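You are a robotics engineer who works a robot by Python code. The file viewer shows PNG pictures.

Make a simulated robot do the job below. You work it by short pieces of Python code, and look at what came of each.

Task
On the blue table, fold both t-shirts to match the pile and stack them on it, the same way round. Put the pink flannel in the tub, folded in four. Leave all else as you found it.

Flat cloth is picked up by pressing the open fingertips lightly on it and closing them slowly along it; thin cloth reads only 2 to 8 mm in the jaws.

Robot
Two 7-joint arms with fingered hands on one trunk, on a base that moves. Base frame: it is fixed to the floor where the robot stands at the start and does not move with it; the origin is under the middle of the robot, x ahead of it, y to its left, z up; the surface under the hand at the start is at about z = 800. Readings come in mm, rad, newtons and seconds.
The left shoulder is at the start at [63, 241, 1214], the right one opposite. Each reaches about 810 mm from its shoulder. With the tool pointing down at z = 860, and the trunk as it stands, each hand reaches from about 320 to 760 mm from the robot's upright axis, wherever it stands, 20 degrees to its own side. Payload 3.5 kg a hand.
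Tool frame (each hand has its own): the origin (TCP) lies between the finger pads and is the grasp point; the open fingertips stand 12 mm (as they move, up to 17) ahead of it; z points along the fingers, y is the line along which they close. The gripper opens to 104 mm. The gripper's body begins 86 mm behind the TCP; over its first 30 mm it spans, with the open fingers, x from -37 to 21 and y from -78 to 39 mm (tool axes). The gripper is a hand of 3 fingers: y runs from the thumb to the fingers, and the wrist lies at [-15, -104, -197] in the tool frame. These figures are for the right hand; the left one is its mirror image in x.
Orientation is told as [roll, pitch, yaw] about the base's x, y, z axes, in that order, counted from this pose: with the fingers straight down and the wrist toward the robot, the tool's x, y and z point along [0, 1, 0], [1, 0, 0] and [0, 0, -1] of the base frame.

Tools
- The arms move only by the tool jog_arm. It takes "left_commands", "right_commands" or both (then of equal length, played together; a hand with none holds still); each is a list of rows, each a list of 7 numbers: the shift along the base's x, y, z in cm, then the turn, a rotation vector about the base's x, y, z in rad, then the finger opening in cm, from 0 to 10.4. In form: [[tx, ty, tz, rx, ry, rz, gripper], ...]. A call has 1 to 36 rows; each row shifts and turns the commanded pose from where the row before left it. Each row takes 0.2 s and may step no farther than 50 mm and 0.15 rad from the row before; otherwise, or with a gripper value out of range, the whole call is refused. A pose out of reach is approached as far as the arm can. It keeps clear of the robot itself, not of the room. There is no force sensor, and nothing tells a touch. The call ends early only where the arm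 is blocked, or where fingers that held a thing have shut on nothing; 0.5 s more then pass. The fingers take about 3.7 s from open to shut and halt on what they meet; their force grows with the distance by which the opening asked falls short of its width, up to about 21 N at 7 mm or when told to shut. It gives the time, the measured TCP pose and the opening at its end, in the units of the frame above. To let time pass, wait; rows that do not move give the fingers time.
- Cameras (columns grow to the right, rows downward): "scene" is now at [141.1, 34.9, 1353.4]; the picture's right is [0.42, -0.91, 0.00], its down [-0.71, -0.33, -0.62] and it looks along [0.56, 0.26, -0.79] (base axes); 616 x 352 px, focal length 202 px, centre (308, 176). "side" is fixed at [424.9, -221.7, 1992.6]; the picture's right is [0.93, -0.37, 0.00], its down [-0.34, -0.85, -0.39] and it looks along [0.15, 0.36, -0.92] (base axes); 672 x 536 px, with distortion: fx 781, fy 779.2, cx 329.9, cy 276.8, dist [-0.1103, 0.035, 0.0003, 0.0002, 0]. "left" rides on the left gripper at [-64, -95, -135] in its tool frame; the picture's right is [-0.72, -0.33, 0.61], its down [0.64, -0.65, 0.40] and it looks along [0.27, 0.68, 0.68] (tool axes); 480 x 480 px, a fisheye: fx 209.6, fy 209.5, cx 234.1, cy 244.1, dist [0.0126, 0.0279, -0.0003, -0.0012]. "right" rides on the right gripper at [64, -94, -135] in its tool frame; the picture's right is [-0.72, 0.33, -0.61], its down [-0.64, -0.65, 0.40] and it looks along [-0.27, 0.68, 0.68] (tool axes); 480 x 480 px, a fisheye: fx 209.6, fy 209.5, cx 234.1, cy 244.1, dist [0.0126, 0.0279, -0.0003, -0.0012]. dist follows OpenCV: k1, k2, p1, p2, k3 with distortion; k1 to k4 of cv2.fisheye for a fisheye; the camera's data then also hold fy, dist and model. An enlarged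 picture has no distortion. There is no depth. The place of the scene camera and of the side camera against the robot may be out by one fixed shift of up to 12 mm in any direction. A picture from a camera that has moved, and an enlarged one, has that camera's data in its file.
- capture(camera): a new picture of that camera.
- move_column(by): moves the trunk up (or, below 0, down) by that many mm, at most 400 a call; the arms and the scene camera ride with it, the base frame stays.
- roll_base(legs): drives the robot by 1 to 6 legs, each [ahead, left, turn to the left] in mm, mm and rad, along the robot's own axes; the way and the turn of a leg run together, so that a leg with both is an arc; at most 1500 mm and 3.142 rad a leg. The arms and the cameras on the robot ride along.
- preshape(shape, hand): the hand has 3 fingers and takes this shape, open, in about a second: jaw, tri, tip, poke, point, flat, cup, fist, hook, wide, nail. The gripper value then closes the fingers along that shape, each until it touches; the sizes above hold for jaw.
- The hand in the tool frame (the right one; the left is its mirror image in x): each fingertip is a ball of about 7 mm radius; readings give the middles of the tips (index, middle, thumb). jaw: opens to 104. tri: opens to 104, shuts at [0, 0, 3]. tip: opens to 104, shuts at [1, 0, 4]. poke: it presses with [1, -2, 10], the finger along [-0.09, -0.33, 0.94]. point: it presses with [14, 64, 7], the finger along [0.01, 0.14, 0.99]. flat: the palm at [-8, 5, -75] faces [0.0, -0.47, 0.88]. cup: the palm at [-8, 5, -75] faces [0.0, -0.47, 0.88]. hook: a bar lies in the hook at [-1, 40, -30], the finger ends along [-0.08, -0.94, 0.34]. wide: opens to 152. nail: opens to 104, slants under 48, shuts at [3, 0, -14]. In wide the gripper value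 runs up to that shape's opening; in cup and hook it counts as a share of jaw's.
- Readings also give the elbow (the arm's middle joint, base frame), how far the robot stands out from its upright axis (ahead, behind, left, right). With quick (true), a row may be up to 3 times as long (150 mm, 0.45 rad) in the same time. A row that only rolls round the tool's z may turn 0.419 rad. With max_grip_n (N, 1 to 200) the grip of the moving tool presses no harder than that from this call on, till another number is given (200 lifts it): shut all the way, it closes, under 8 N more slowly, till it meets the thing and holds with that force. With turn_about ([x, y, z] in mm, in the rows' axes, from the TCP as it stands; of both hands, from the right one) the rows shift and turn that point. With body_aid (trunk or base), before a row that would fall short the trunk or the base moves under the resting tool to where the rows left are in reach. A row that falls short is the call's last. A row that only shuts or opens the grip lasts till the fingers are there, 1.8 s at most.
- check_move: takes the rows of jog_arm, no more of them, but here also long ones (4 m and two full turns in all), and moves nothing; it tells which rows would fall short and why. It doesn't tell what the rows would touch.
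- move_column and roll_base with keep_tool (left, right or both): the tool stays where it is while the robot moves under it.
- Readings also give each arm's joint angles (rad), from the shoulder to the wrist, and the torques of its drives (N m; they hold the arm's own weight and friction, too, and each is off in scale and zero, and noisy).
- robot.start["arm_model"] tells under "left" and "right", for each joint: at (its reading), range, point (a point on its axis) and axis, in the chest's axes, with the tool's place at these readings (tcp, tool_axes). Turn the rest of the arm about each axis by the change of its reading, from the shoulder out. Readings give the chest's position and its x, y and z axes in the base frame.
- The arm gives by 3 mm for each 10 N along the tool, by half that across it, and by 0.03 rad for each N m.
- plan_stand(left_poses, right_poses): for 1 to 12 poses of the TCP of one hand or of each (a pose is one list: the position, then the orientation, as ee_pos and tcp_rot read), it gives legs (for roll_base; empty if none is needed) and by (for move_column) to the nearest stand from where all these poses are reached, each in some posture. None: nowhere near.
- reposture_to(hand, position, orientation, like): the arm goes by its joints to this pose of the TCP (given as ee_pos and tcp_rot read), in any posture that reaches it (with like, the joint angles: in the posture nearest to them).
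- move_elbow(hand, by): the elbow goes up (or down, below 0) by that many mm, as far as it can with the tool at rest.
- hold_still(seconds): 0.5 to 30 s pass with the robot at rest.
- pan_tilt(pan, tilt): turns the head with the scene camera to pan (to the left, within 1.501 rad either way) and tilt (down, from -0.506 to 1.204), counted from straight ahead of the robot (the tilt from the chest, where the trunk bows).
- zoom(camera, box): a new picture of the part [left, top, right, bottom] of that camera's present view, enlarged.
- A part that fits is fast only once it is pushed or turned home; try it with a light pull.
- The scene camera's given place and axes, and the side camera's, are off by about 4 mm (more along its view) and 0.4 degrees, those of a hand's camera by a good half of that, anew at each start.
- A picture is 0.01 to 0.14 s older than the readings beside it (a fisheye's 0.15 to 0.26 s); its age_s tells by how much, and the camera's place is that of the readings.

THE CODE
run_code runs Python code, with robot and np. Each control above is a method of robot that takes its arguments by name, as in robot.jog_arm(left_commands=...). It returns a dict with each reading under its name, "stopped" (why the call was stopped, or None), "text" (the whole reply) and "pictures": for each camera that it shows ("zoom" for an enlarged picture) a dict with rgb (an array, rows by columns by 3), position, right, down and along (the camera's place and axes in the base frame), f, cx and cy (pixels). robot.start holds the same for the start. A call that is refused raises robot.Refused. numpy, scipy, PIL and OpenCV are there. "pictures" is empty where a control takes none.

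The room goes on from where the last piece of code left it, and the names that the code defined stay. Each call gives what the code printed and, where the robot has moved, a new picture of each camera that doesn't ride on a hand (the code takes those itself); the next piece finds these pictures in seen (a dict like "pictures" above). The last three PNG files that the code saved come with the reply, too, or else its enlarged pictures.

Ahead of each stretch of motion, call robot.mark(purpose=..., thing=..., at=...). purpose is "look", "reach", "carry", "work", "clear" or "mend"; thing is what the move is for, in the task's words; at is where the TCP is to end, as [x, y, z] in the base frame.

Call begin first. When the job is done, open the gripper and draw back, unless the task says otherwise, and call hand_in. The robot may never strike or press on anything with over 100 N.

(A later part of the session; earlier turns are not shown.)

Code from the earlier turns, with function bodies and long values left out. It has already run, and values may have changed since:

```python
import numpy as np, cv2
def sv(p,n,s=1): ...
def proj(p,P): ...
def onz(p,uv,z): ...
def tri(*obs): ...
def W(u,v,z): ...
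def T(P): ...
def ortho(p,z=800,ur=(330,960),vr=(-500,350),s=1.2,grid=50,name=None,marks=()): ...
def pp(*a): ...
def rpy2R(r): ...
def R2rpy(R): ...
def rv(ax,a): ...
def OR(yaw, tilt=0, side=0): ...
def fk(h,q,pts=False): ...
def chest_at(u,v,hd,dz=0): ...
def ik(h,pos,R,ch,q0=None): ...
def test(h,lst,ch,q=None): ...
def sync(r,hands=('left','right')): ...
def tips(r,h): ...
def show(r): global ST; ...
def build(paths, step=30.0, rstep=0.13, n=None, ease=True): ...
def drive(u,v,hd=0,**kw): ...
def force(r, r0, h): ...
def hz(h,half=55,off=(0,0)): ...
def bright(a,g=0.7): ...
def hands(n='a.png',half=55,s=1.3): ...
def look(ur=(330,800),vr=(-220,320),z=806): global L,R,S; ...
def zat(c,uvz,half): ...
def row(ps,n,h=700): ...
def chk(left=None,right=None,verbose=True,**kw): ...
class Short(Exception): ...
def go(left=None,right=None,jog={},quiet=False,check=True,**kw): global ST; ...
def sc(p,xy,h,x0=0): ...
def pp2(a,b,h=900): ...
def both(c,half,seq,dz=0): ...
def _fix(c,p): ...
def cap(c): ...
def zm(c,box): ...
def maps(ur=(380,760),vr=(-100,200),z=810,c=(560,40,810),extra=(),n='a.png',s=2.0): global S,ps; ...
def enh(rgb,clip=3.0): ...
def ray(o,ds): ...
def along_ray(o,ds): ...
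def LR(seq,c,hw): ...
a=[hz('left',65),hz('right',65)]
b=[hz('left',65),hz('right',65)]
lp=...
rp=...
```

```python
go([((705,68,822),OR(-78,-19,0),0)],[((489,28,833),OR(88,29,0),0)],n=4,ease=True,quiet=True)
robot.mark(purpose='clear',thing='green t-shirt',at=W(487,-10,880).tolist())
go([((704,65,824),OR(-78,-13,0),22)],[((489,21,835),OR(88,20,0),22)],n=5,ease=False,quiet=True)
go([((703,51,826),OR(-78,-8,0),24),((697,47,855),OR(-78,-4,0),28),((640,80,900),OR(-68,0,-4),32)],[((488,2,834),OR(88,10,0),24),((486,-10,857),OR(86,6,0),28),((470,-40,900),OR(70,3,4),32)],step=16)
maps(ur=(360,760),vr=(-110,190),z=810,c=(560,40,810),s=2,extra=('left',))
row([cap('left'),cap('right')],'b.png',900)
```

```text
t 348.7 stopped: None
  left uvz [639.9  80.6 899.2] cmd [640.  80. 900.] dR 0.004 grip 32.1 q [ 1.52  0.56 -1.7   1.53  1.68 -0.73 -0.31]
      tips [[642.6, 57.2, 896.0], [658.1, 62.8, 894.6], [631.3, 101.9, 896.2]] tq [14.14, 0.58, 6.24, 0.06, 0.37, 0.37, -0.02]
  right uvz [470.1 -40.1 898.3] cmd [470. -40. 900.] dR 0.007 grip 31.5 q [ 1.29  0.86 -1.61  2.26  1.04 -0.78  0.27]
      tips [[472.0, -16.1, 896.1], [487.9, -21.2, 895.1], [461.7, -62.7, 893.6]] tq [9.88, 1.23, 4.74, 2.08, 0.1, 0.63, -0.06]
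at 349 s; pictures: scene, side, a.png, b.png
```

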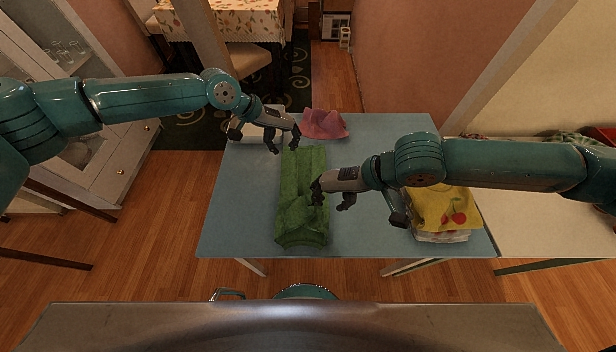

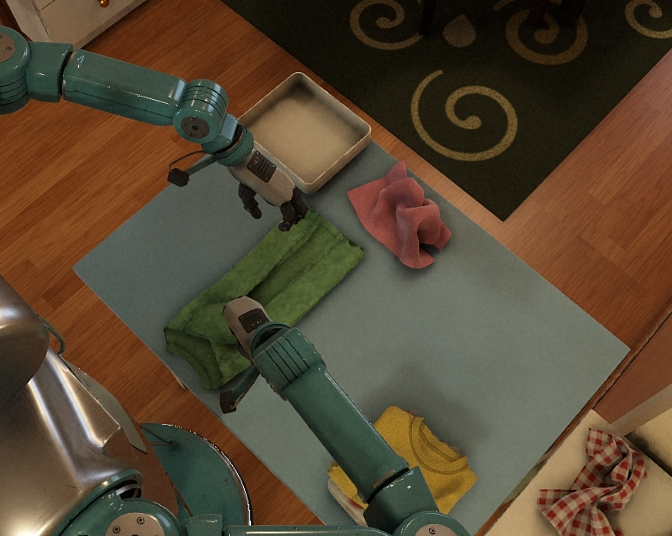

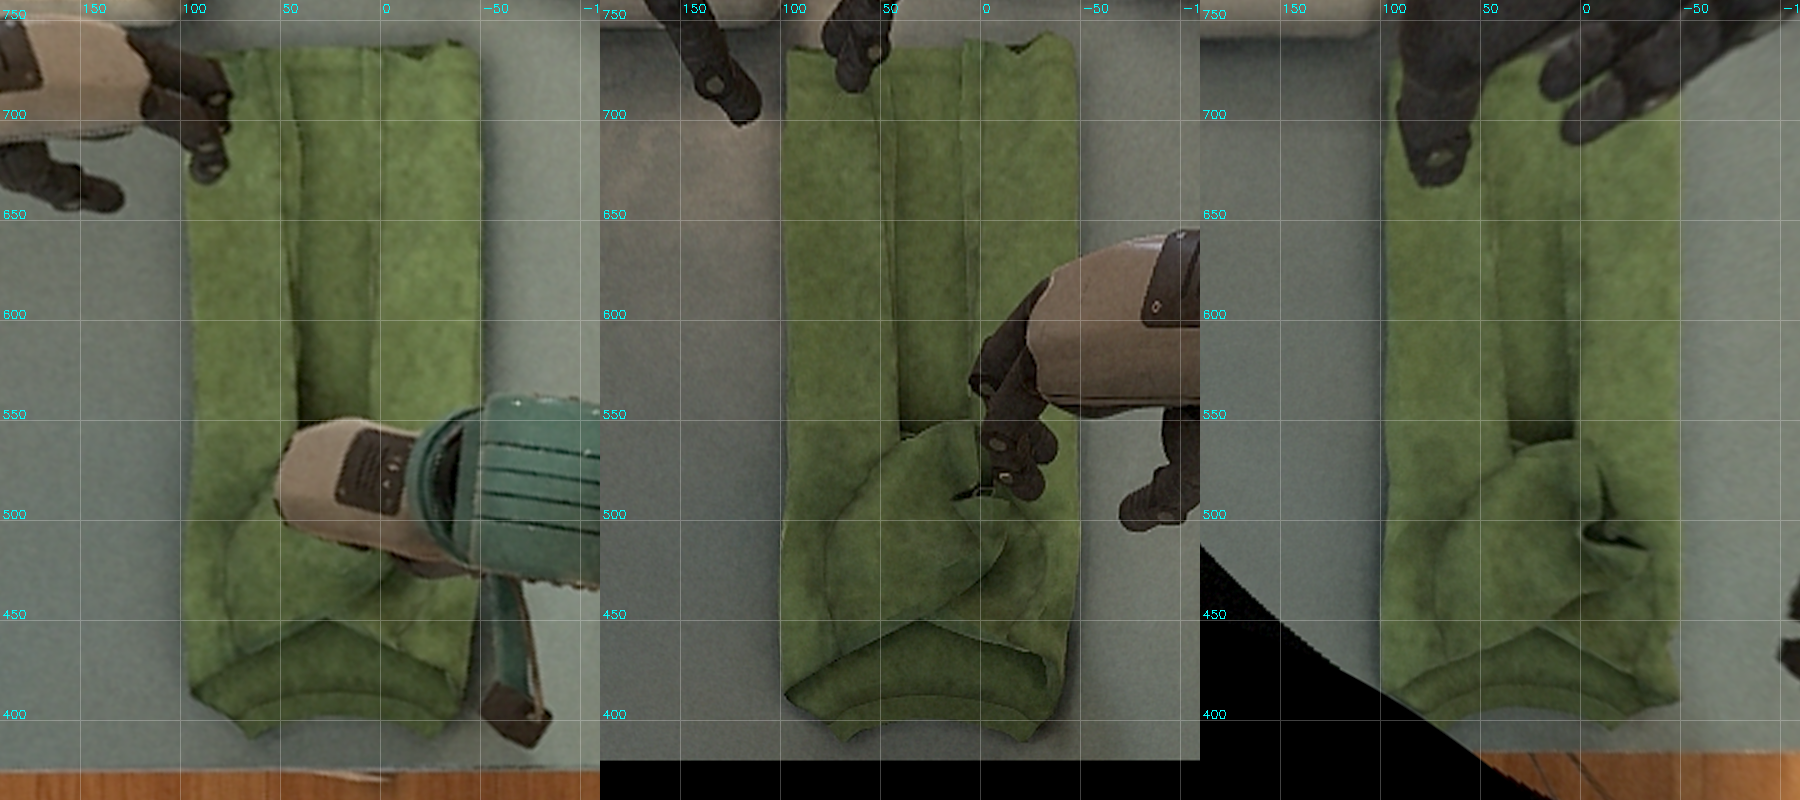

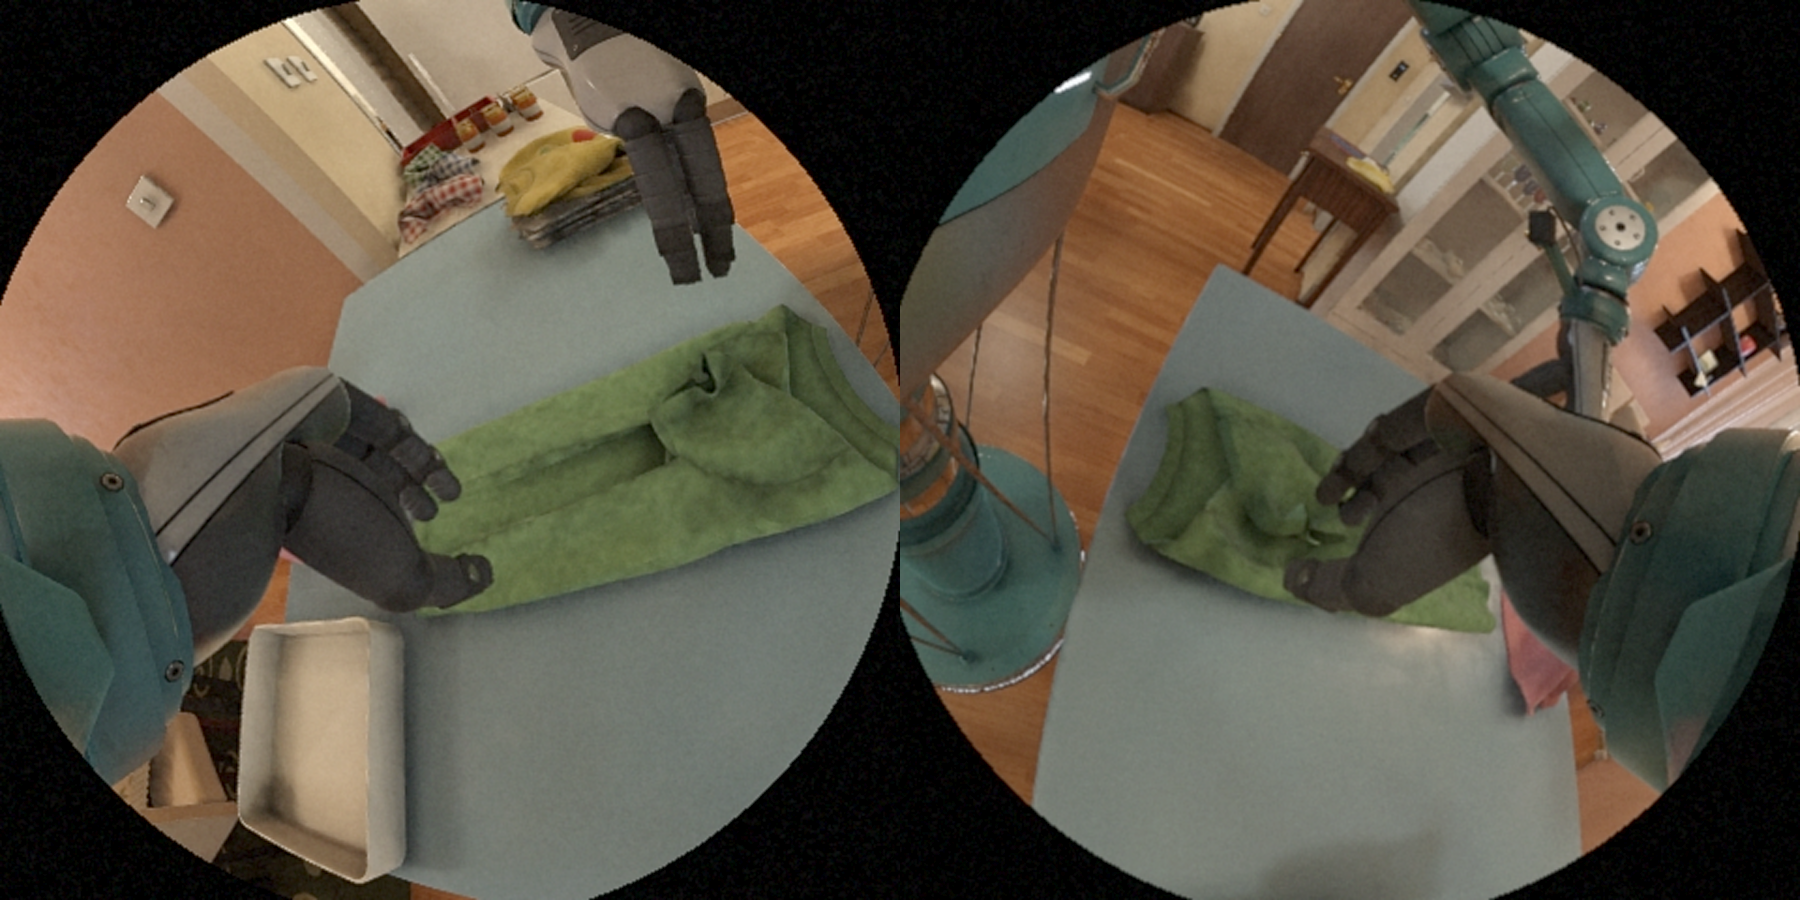

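```python
robot.mark(purpose='reach',thing='green t-shirt',at=W(415,77,845).tolist())
go([((500,100,905),OR(-55,1,-8),38),((415,77,845),OR(-45,2,-10),40)],[((435,-35,885),OR(55,2,8),38),((415,-24,845),OR(45,2,10),40)],step=28)
pl=hz('left',90);pr=hz('right',90)
row([pl,pr],'b.png',900)
sv(np.hstack([ortho(p,z=808,ur=(360,560),vr=(-100,150),s=2.4,grid=25) for p in (zat('scene',(440,30,810),50),cap('left'),cap('right'))]),'a.png')
```

```text
t 351.4 stopped: None
  left uvz [414.9  76.8 844.7] cmd [415.  77. 845.] dR 0.005 grip 40.0 q [ 1.07  0.83 -1.74  2.4   0.33 -0.95  1.08]
      tips [[430.1, 51.9, 842.7], [441.1, 64.0, 840.6], [394.5, 95.5, 840.1]] tq [8.08, 1.97, 3.77, 3.21, -0.4, 0.38, 0.01]
  right uvz [414.5 -24.  843.1] cmd [415. -24. 845.] dR 0.005 grip 39.4 q [ 0.9   0.81 -1.57  2.39  0.35 -1.    0.97]
      tips [[428.7, -0.9, 841.3], [441.0, -11.8, 838.2], [394.2, -43.7, 838.7]] tq [7.3, 2.9, 3.6, 3.69, -0.21, 0.63, -0.1]
at 351 s; pictures: scene, side, b.png, a.png
```

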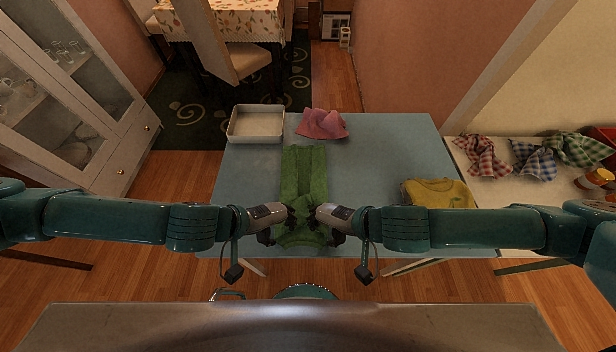

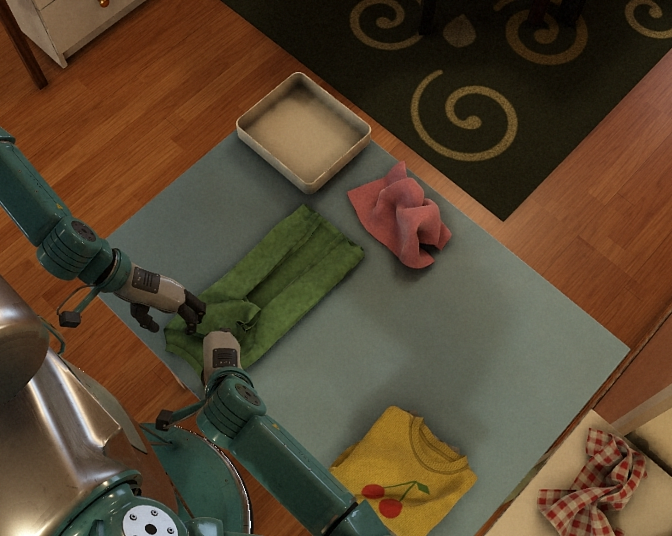

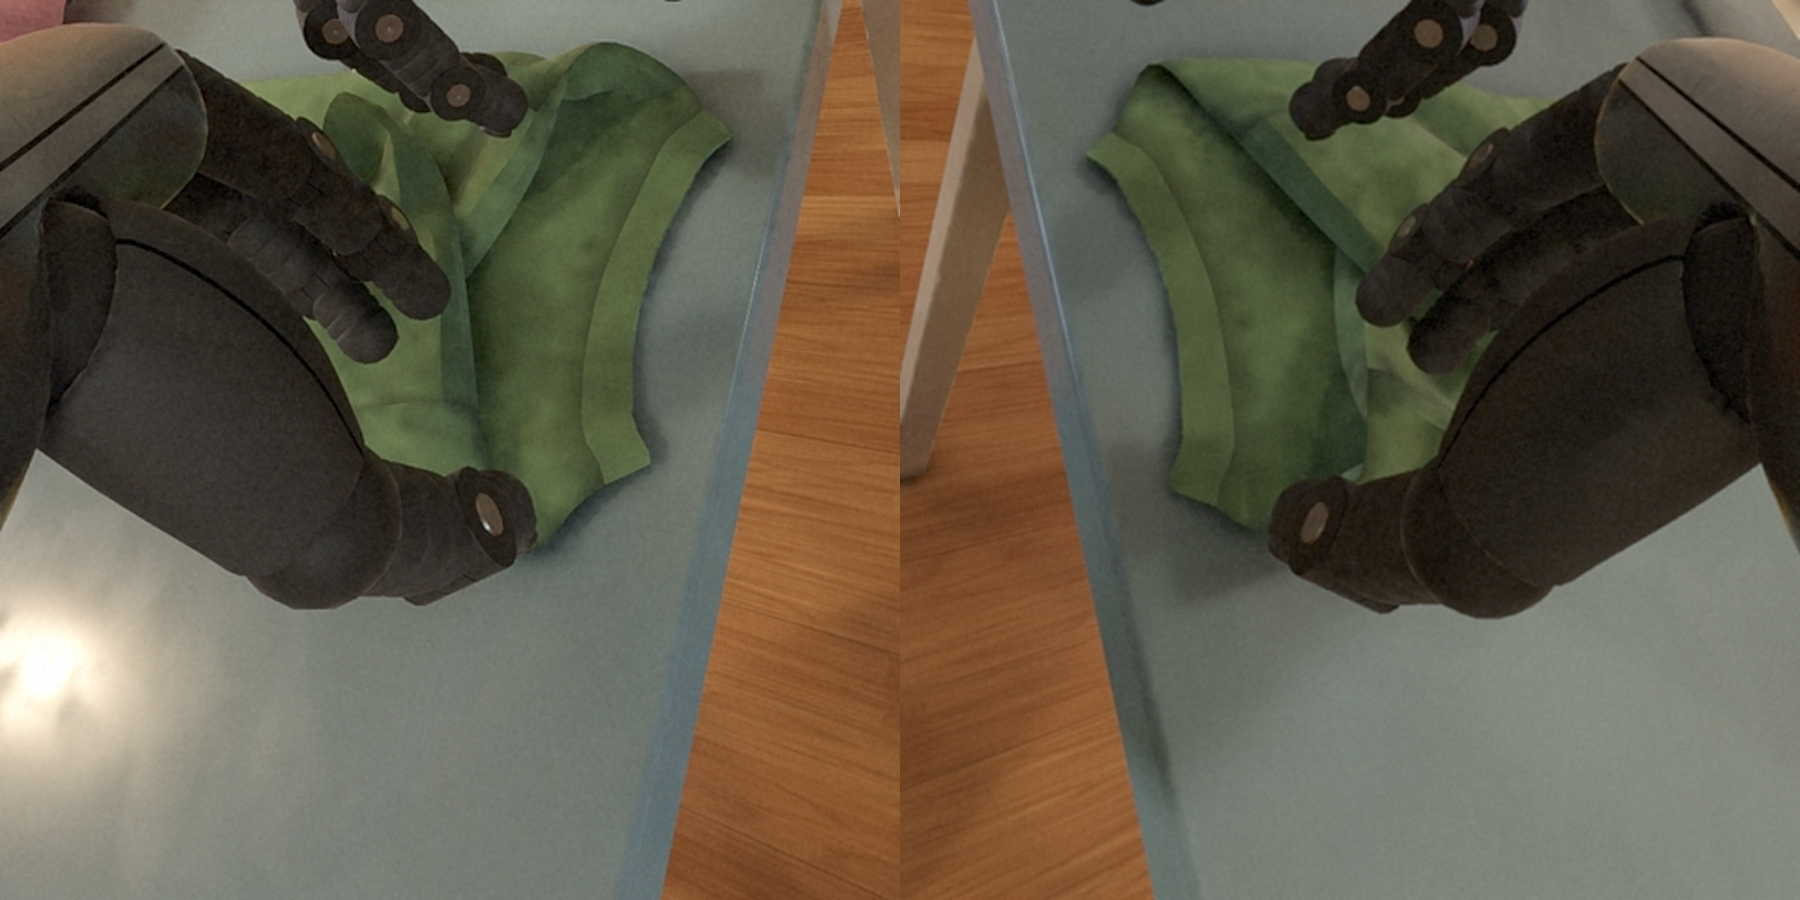

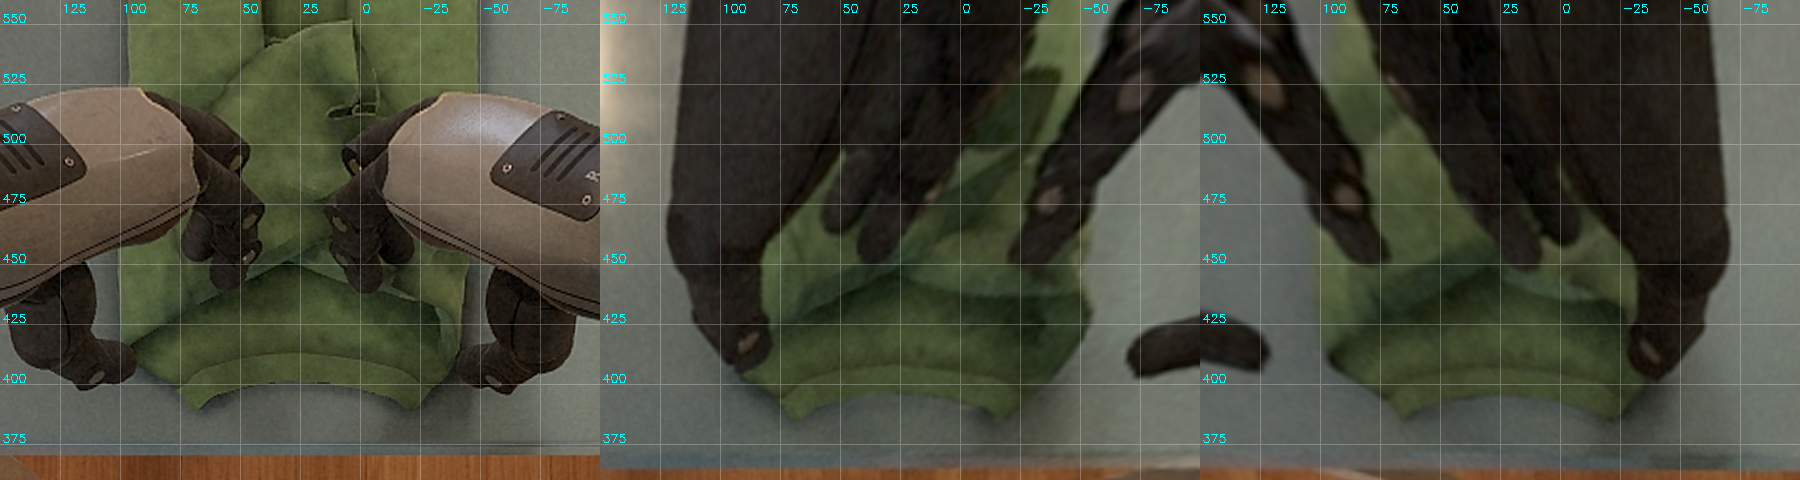

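```python
go([((417,75,822),None,46),((417,75,811.5),None,46)],[((416.5,-23,822),None,46),((416.5,-23,811.5),None,46)],step=12)
a=[hz('left',65),hz('right',65)]
go([((427,71,811),None,0)],[((427,-19,811),None,0)],n=10,ease=False,jog=dict(max_grip_n=11))
b=[hz('left',65),hz('right',65)]
sv(bright(np.vstack([np.hstack([p['rgb'] for p in a]),np.hstack([p['rgb'] for p in b])])),'a.png',1.0)
```

```text
t 352.9 stopped: None
  left uvz [417.6  74.2 813.9] cmd [417.   75.  811.5] dR 0.015 grip 45.1 q [ 1.01  0.81 -1.76  2.3   0.24 -0.87  1.09]
      tips [[434.4, 48.5, 812.5], [446.1, 60.9, 811.1], [396.1, 94.4, 809.6]] tq [5.3, 2.74, 1.44, 2.13, 0.23, -0.08, 0.03]
  right uvz [417.1 -22.2 814. ] cmd [416.5 -23.  811.5] dR 0.017 grip 45.5 q [ 0.84  0.79 -1.58  2.29  0.28 -0.92  0.96]
      tips [[433.7, 4.2, 812.4], [443.7, -9.4, 810.1], [394.9, -43.8, 809.2]] tq [5.33, 3.46, 1.17, 1.01, 0.37, -0.6, -0.16]
t 355.4 stopped: None
  left uvz [426.6  68.  813.4] cmd [427.  71. 811.] dR 0.012 grip 13.2 q [ 1.03  0.78 -1.76  2.27  0.27 -0.86  1.09]
      tips [[427.9, 57.5, 812.4], [442.4, 67.1, 810.6], [422.7, 69.2, 813.5]] tq [6.13, 3.79, 1.16, 0.32, 0.28, -0.95, -0.19]
  right uvz [426.7 -16.5 813.6] cmd [427. -19. 811.] dR 0.014 grip 14.1 q [ 0.87  0.77 -1.58  2.26  0.32 -0.91  0.94]
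      tips [[427.0, -7.1, 814.0], [442.5, -15.4, 810.2], [421.5, -18.0, 813.6]] tq [5.83, 4.83, 1.56, 0.82, 0.2, -0.91, -0.2]
at 356 s; pictures: scene, side, a.png
```

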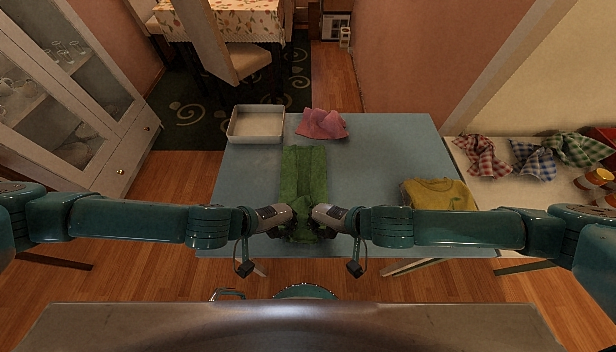

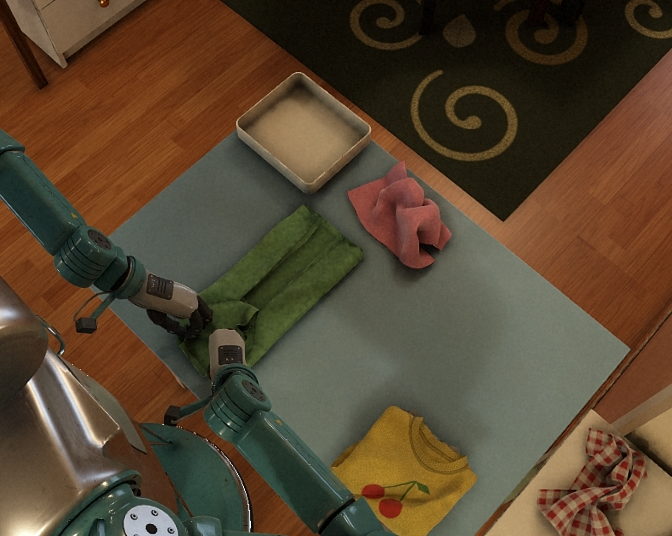

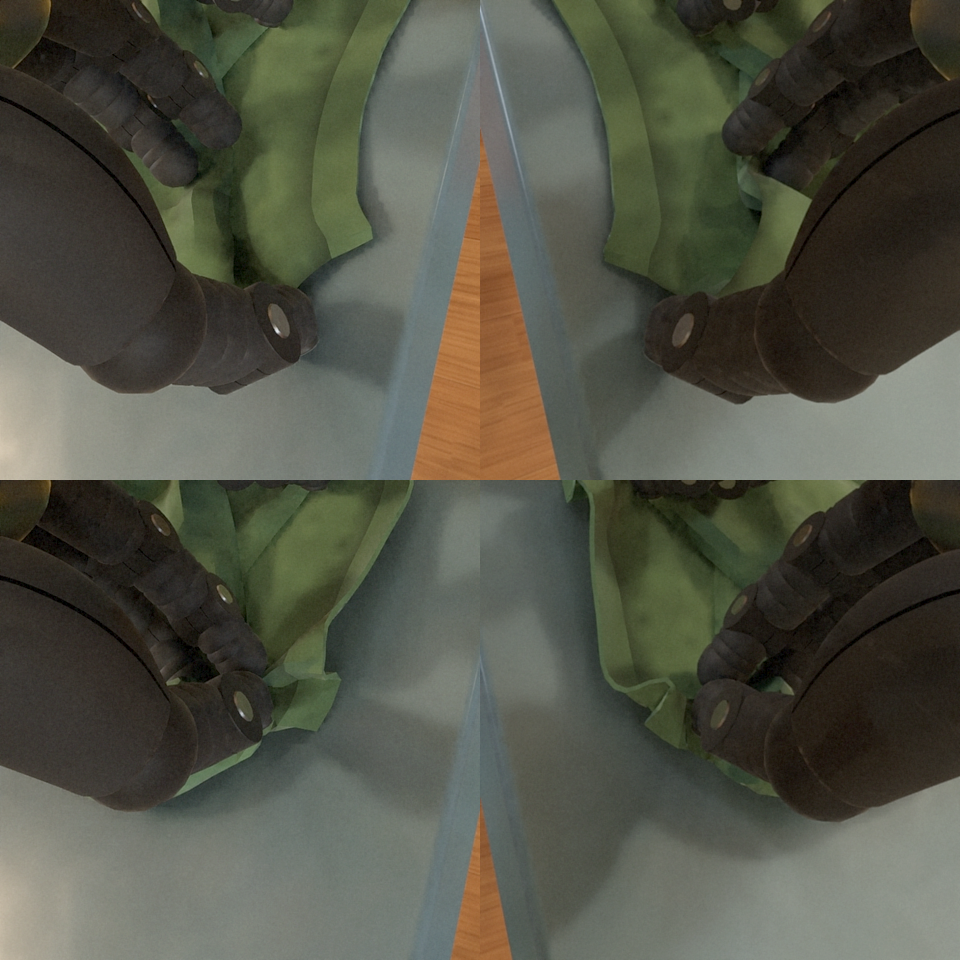

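```python
robot.mark(purpose='work',thing='green t-shirt',at=W(700,25,850).tolist())
go([((430,71,828),None,0),((440,71,852),None,0)],[((430,-19,828),None,0),((440,-19,852),None,0)],step=12)
hands('a.png',65,1.2)
sv(bright(zat('scene',(450,25,840),40)['rgb']),'b.png',1.3)
```

```text
t 357.7 stopped: None
  left uvz [439.6  70.6 851.1] cmd [440.  71. 852.] dR 0.004 grip 8.1 q [ 1.13  0.8  -1.72  2.34  0.42 -0.92  1.06]
      tips [[440.0, 62.3, 850.8], [454.1, 72.0, 847.9], [436.9, 72.0, 851.1]] tq [9.56, 1.72, 4.33, 2.61, -0.25, 0.34, -0.03]
  right uvz [440.2 -19.  850.4] cmd [440. -19. 852.] dR 0.005 grip 7.0 q [ 0.98  0.78 -1.55  2.33  0.46 -0.98  0.94]
      tips [[440.3, -9.8, 848.9], [453.7, -20.1, 846.0], [438.1, -20.6, 850.5]] tq [8.55, 2.52, 4.27, 3.31, -0.16, 0.61, -0.08]
at 358 s; pictures: scene, side, a.png, b.png
```

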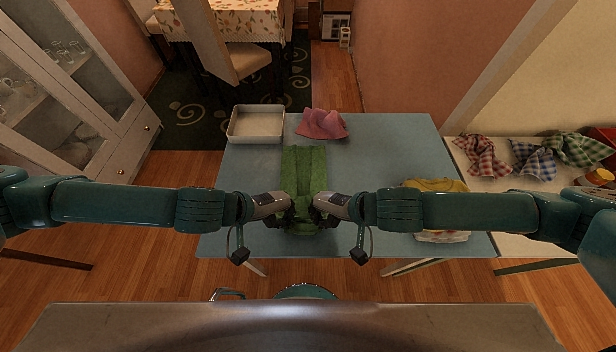

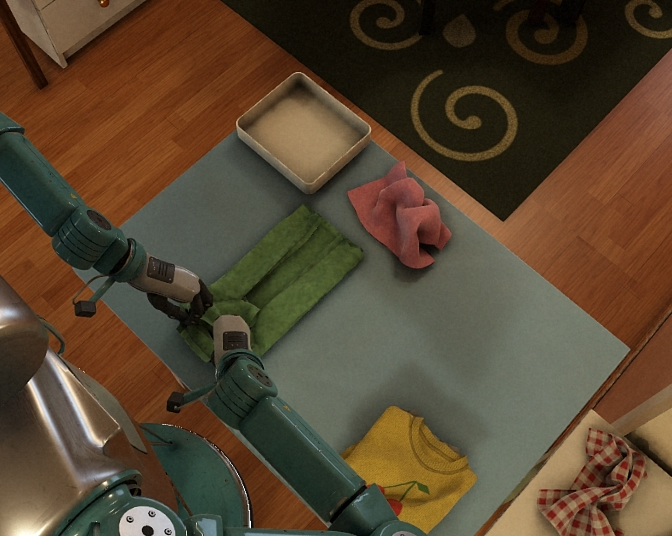

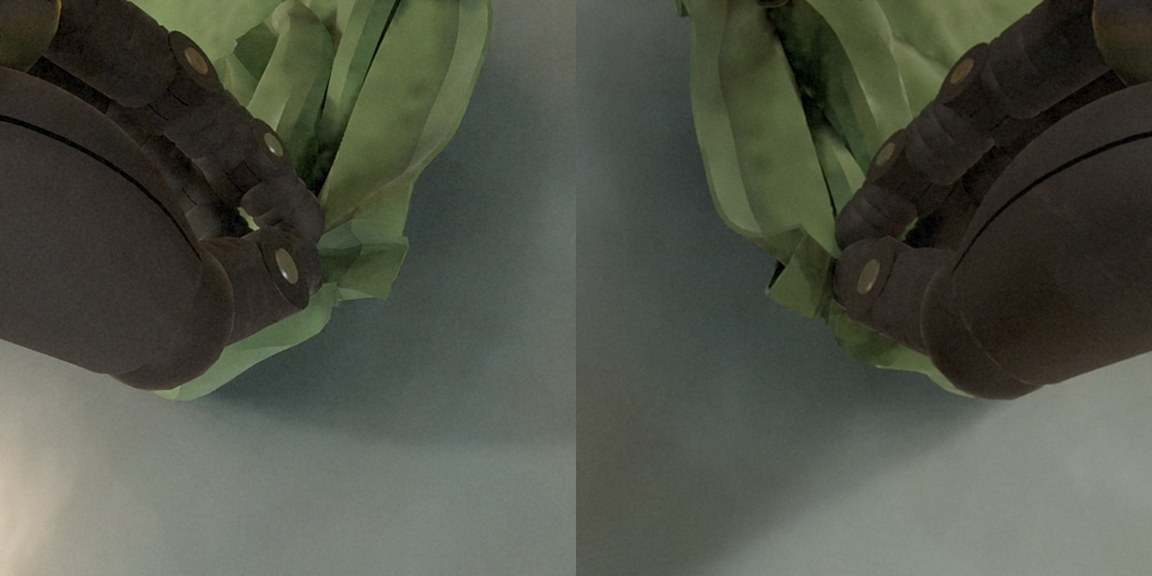

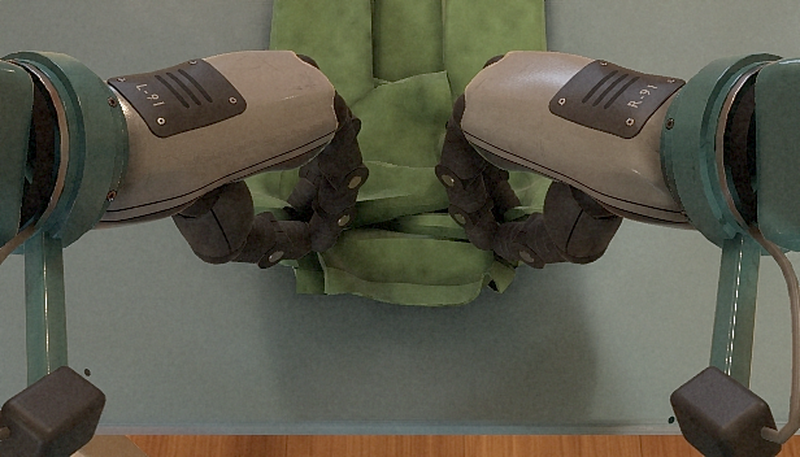

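```python
def LR2(seq,vl,vr): return [((u,vl,z),OR(-y,t,-s),0) for u,z,y,t,s in seq],[((u,vr,z),OR(y,t,s),0) for u,z,y,t,s in seq]
seq=[(490,902,42,-2,10),(560,922,38,-6,10),(630,903,35,-12,10),(672,868,32,-17,10),(690,848,30,-20,10)]
go(*LR2(seq,70,-21),step=22)
maps(ur=(520,790),vr=(-110,170),z=820,c=(640,25,810),s=2.5)
pl=cap('left');pr=cap('right');row([pl,pr],'b.png',900)
```

```text
t 361.4 stopped: None
  left uvz [689.7  69.2 847.2] cmd [690.  70. 848.] dR 0.005 grip 6.8 q [ 1.41  0.23 -1.59  1.02  1.43 -1.02  0.35]
      tips [[691.8, 61.5, 844.6], [700.7, 74.8, 839.4], [687.5, 69.5, 848.1]] tq [16.45, 0.18, 4.53, 0.65, 0.03, 0.34, 0.03]
  right uvz [689.3 -20.9 846.9] cmd [690. -21. 848.] dR 0.005 grip 7.0 q [ 1.33  0.22 -1.42  1.    1.3  -1.11  0.32]
      tips [[690.9, -12.5, 843.0], [700.1, -26.5, 839.5], [687.0, -21.8, 847.9]] tq [15.27, -0.46, 4.28, 1.28, 0.01, 0.45, -0.09]
at 362 s; pictures: scene, side, a.png, b.png
```

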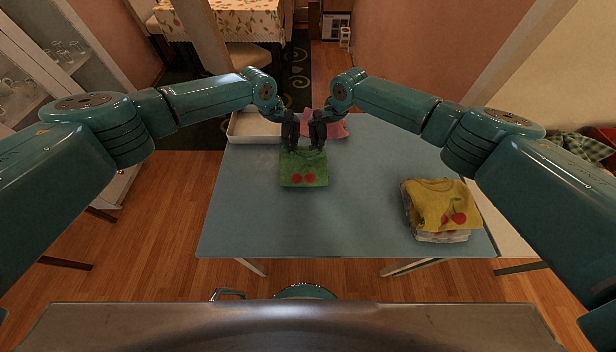

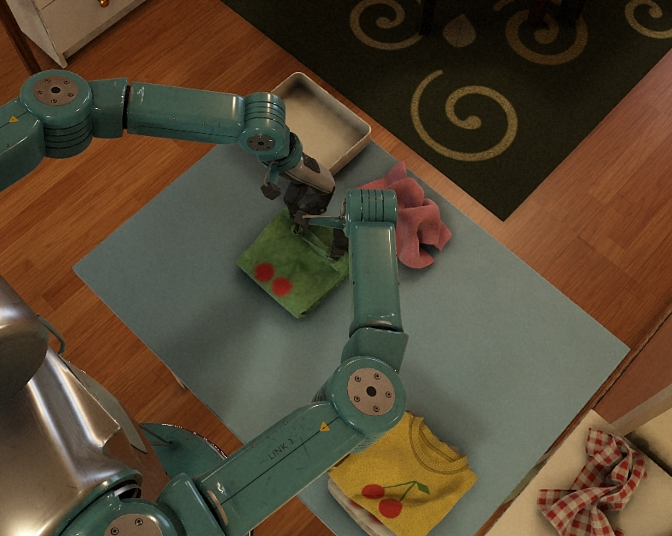

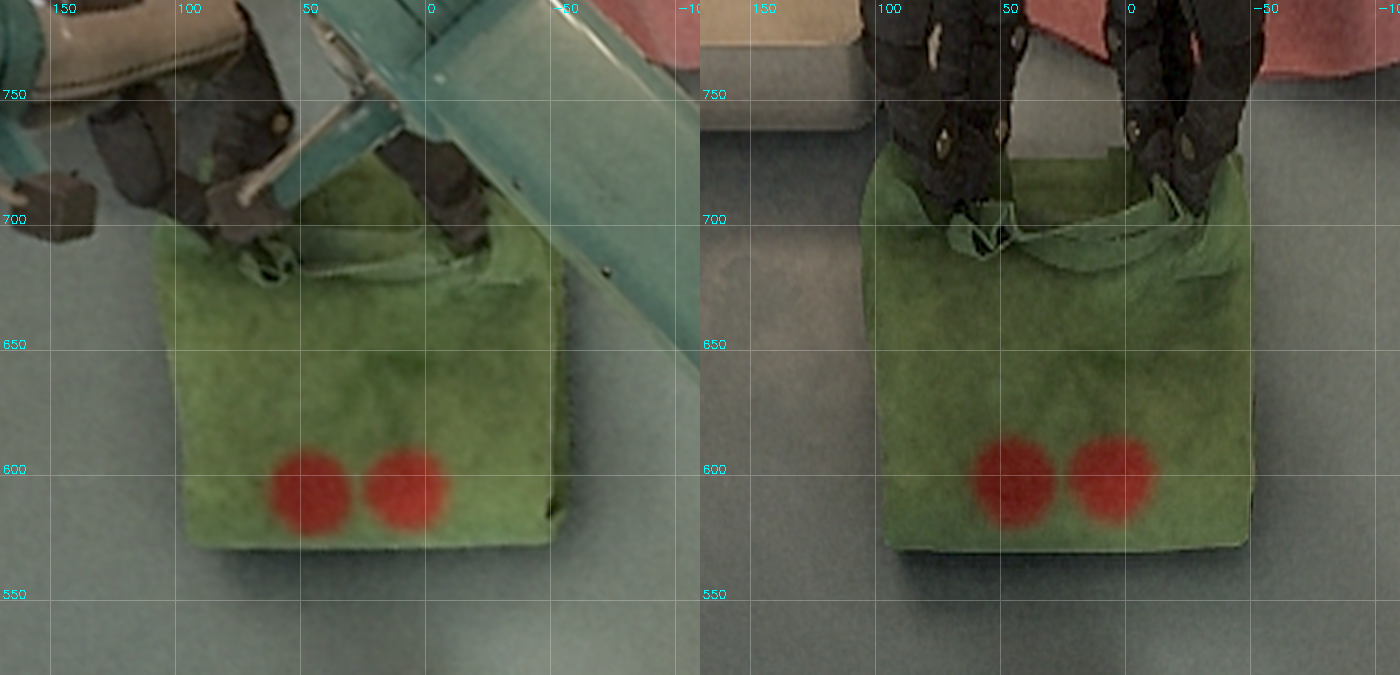

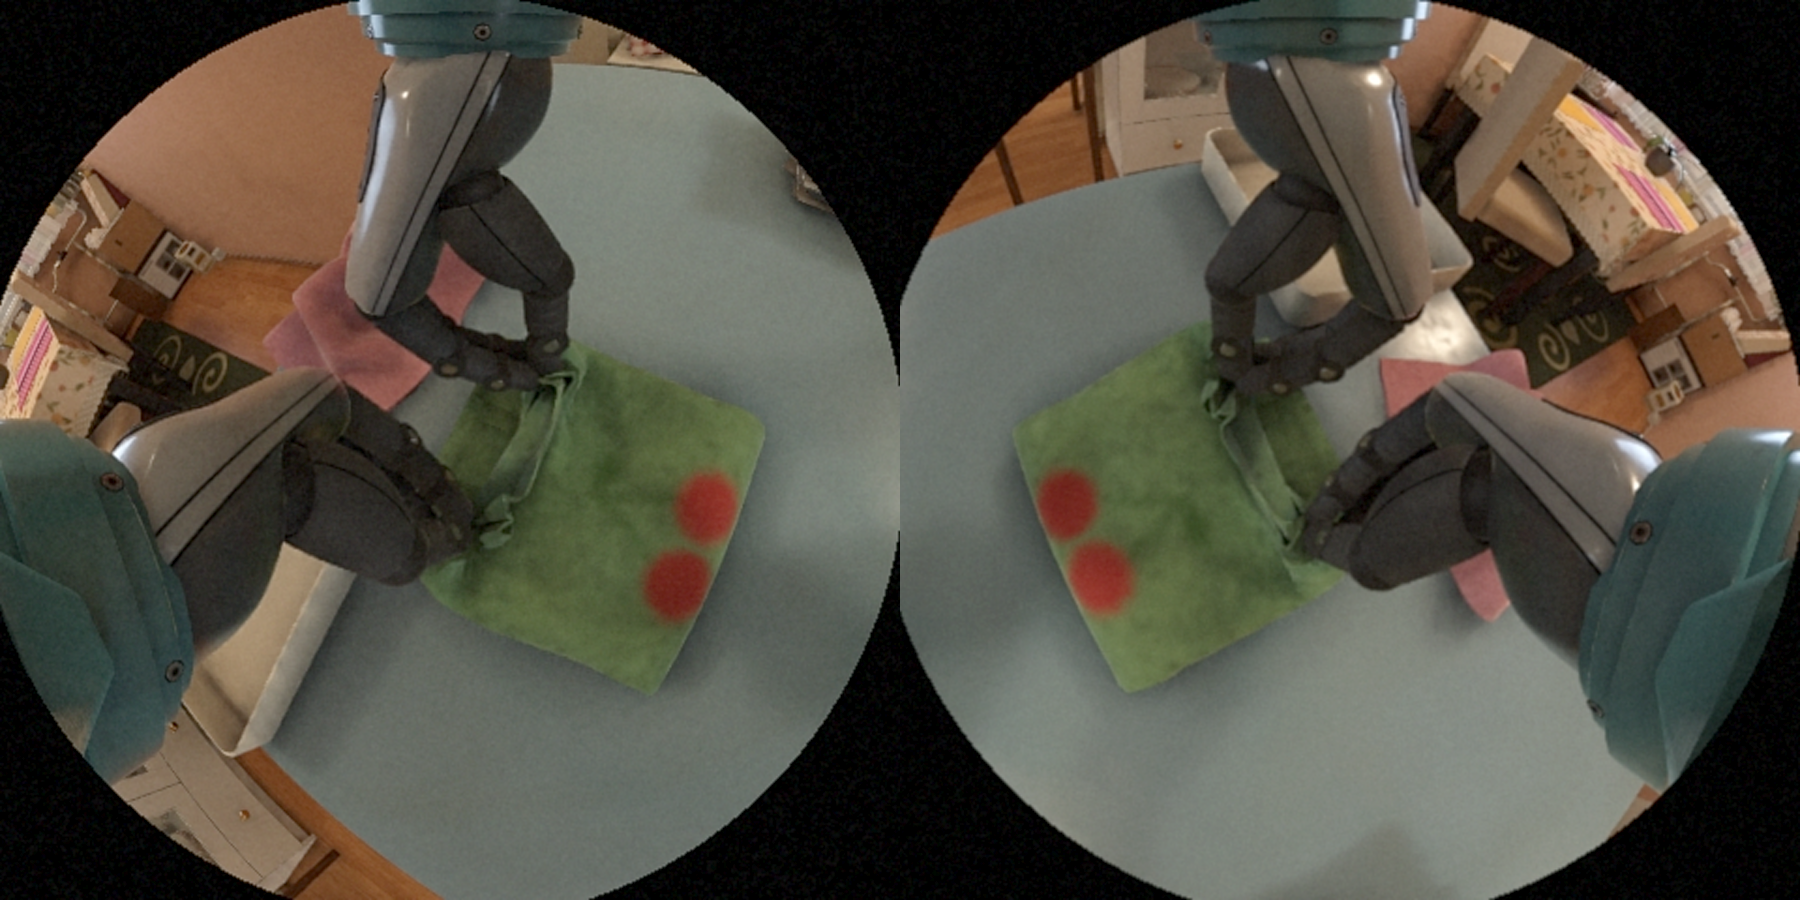

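```python
go(*LR2([(699,838,30,-22,10),(706,829,30,-23,10)],70,-22),step=12,quiet=True)
robot.mark(purpose='clear',thing='green t-shirt',at=W(732,25,862).tolist())
go(*LR2([(712,831,30,-21,10)],70,-22),n=1,ease=False,quiet=True,check=False) if False else None
go([((712,70,831),OR(-30,-21,-10),22)],[((712,-22,831),OR(30,-21,10),22)],n=5,ease=False,quiet=True)
go([((730,69,834),OR(-31,-14,-10),24),((736,69,860),OR(-35,-8,-9),26)],[((730,-22,834),OR(31,-14,10),24),((736,-22,860),OR(35,-8,9),26)],step=12)
maps(ur=(520,790),vr=(-110,170),z=820,c=(640,25,810),s=2.5)
pl=cap('left');pr=cap('right');row([pl,pr],'b.png',900)
```

```text
t 366.3 stopped: None
  left uvz [736.1  69.4 858.7] cmd [736.  69. 860.] dR 0.006 grip 25.3 q [ 1.4   0.24 -1.56  0.94  1.47 -0.85  0.12]
      tips [[748.2, 53.5, 852.8], [756.6, 67.1, 849.6], [718.2, 81.5, 859.1]] tq [16.86, -0.94, 4.87, 0.28, 0.19, 0.34, 0.0]
  right uvz [735.6 -21.3 858.5] cmd [736. -22. 860.] dR 0.002 grip 25.3 q [ 1.31  0.23 -1.36  0.94  1.3  -0.93  0.11]
      tips [[747.6, -4.6, 853.2], [756.8, -18.0, 849.6], [719.5, -33.2, 858.2]] tq [16.03, 0.36, 4.53, 1.48, 0.25, 0.44, -0.09]
at 366 s; pictures: scene, side, a.png, b.png
```

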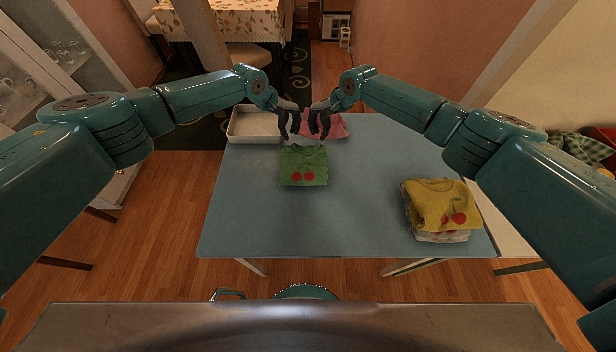

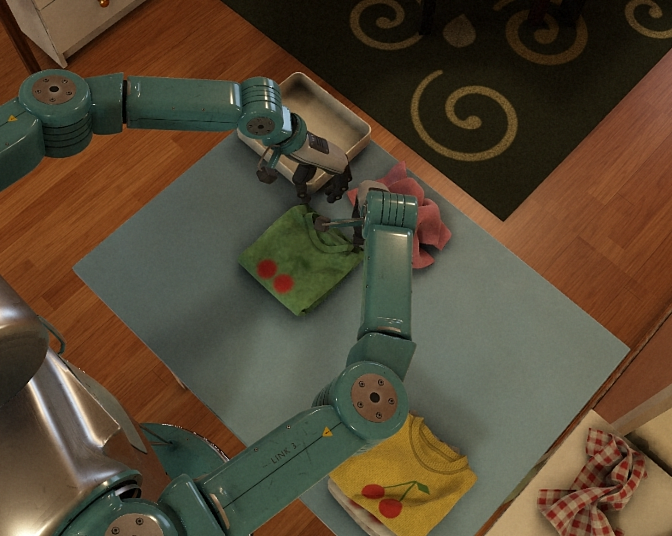

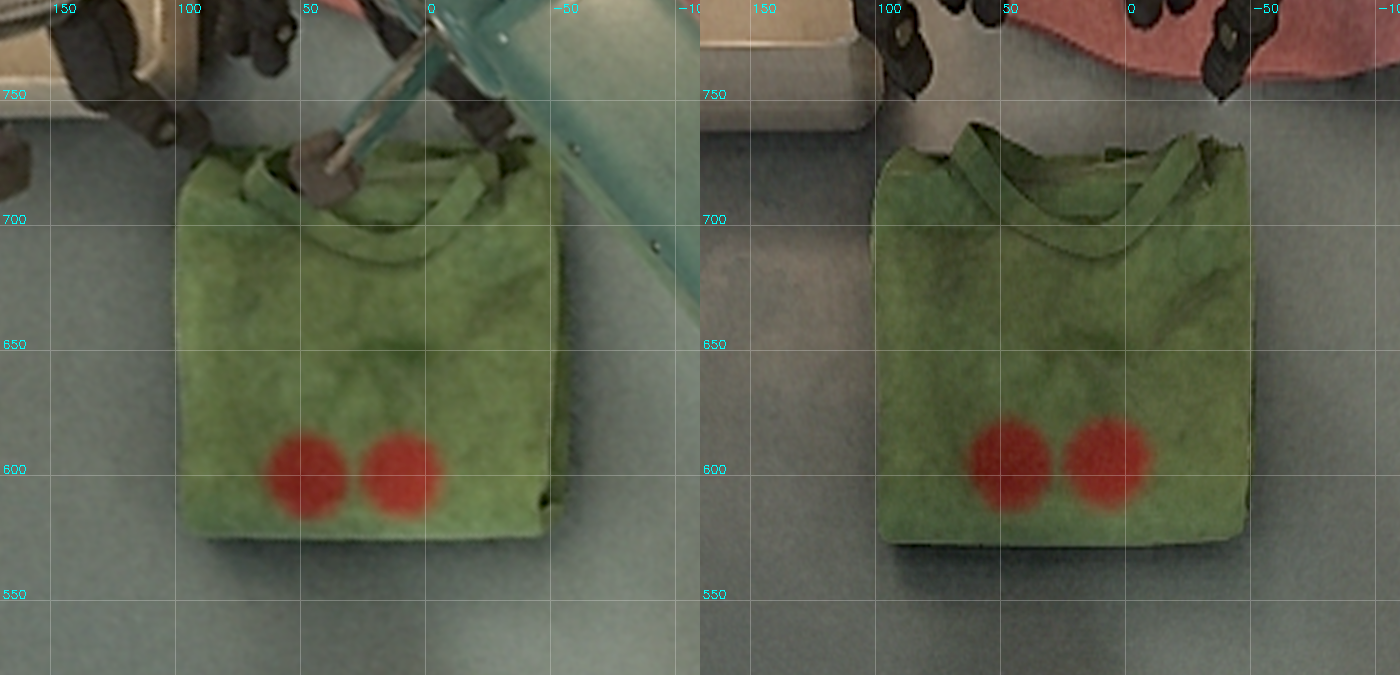

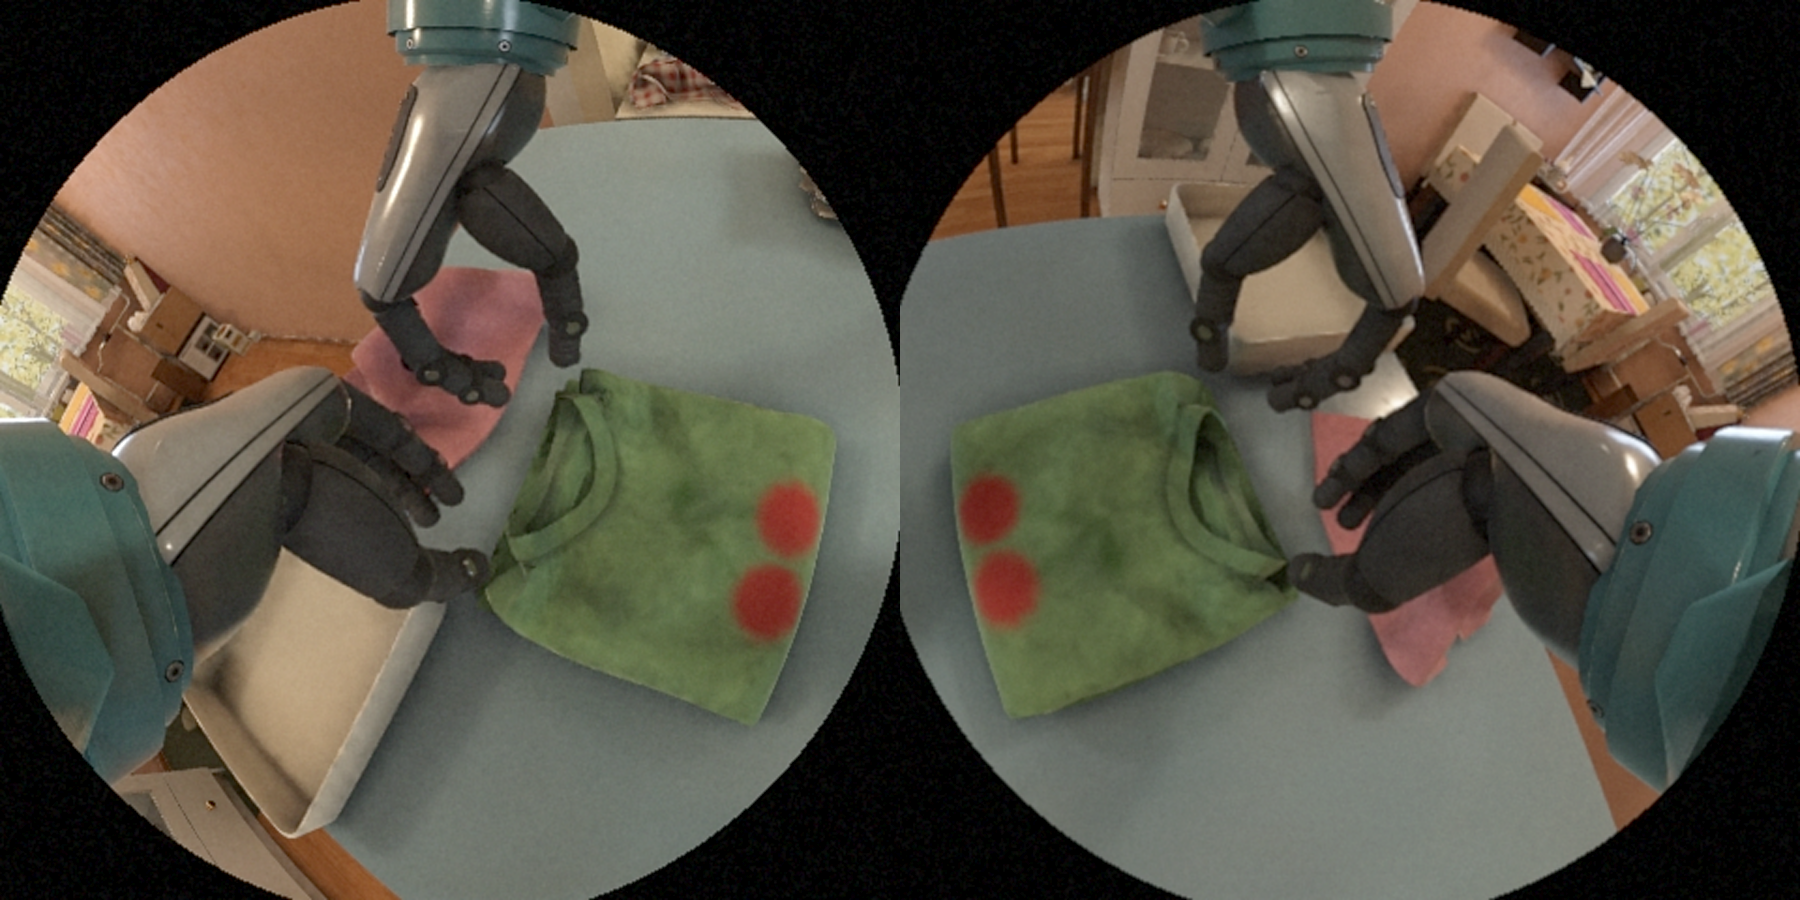

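```python
robot.mark(purpose='reach',thing='green t-shirt',at=W(686,86,816).tolist())
lp=[((712,85,880),OR(-62,4,-4),36),((688,87,850),OR(-85,10,0),40),((686,86.5,816),OR(-85,10,0),40)]
rp=[((712,-38,880),OR(62,4,4),36),((688,-40,850),OR(85,10,0),40),((686,-39.5,816),OR(85,10,0),40)]
go(lp,rp,step=16)
hands('a.png',75,1.1)
sv(bright(zat('scene',(660,25,820),36)['rgb']),'b.png',1.2)
```

```text
t 369.0 stopped: None
  left uvz [686.1  86.2 816.9] cmd [686.   86.5 816. ] dR 0.007 grip 39.8 q [ 1.15  0.35 -1.26  0.9   1.92 -0.96 -1.31]
      tips [[682.9, 58.3, 817.7], [698.7, 60.5, 818.2], [685.4, 112.9, 810.1]] tq [13.61, 0.42, 2.7, 1.53, 0.23, 0.13, 0.05]
  right uvz [685.8 -38.9 817.1] cmd [686.  -39.5 816. ] dR 0.007 grip 38.5 q [ 1.09  0.32 -1.12  0.9   1.78 -1.02 -1.28]
      tips [[682.6, -11.2, 817.7], [699.9, -12.7, 818.1], [683.7, -65.3, 808.9]] tq [12.18, 1.13, 2.22, 2.14, 0.1, 0.11, -0.04]
at 369 s; pictures: scene, side, a.png, b.png
```

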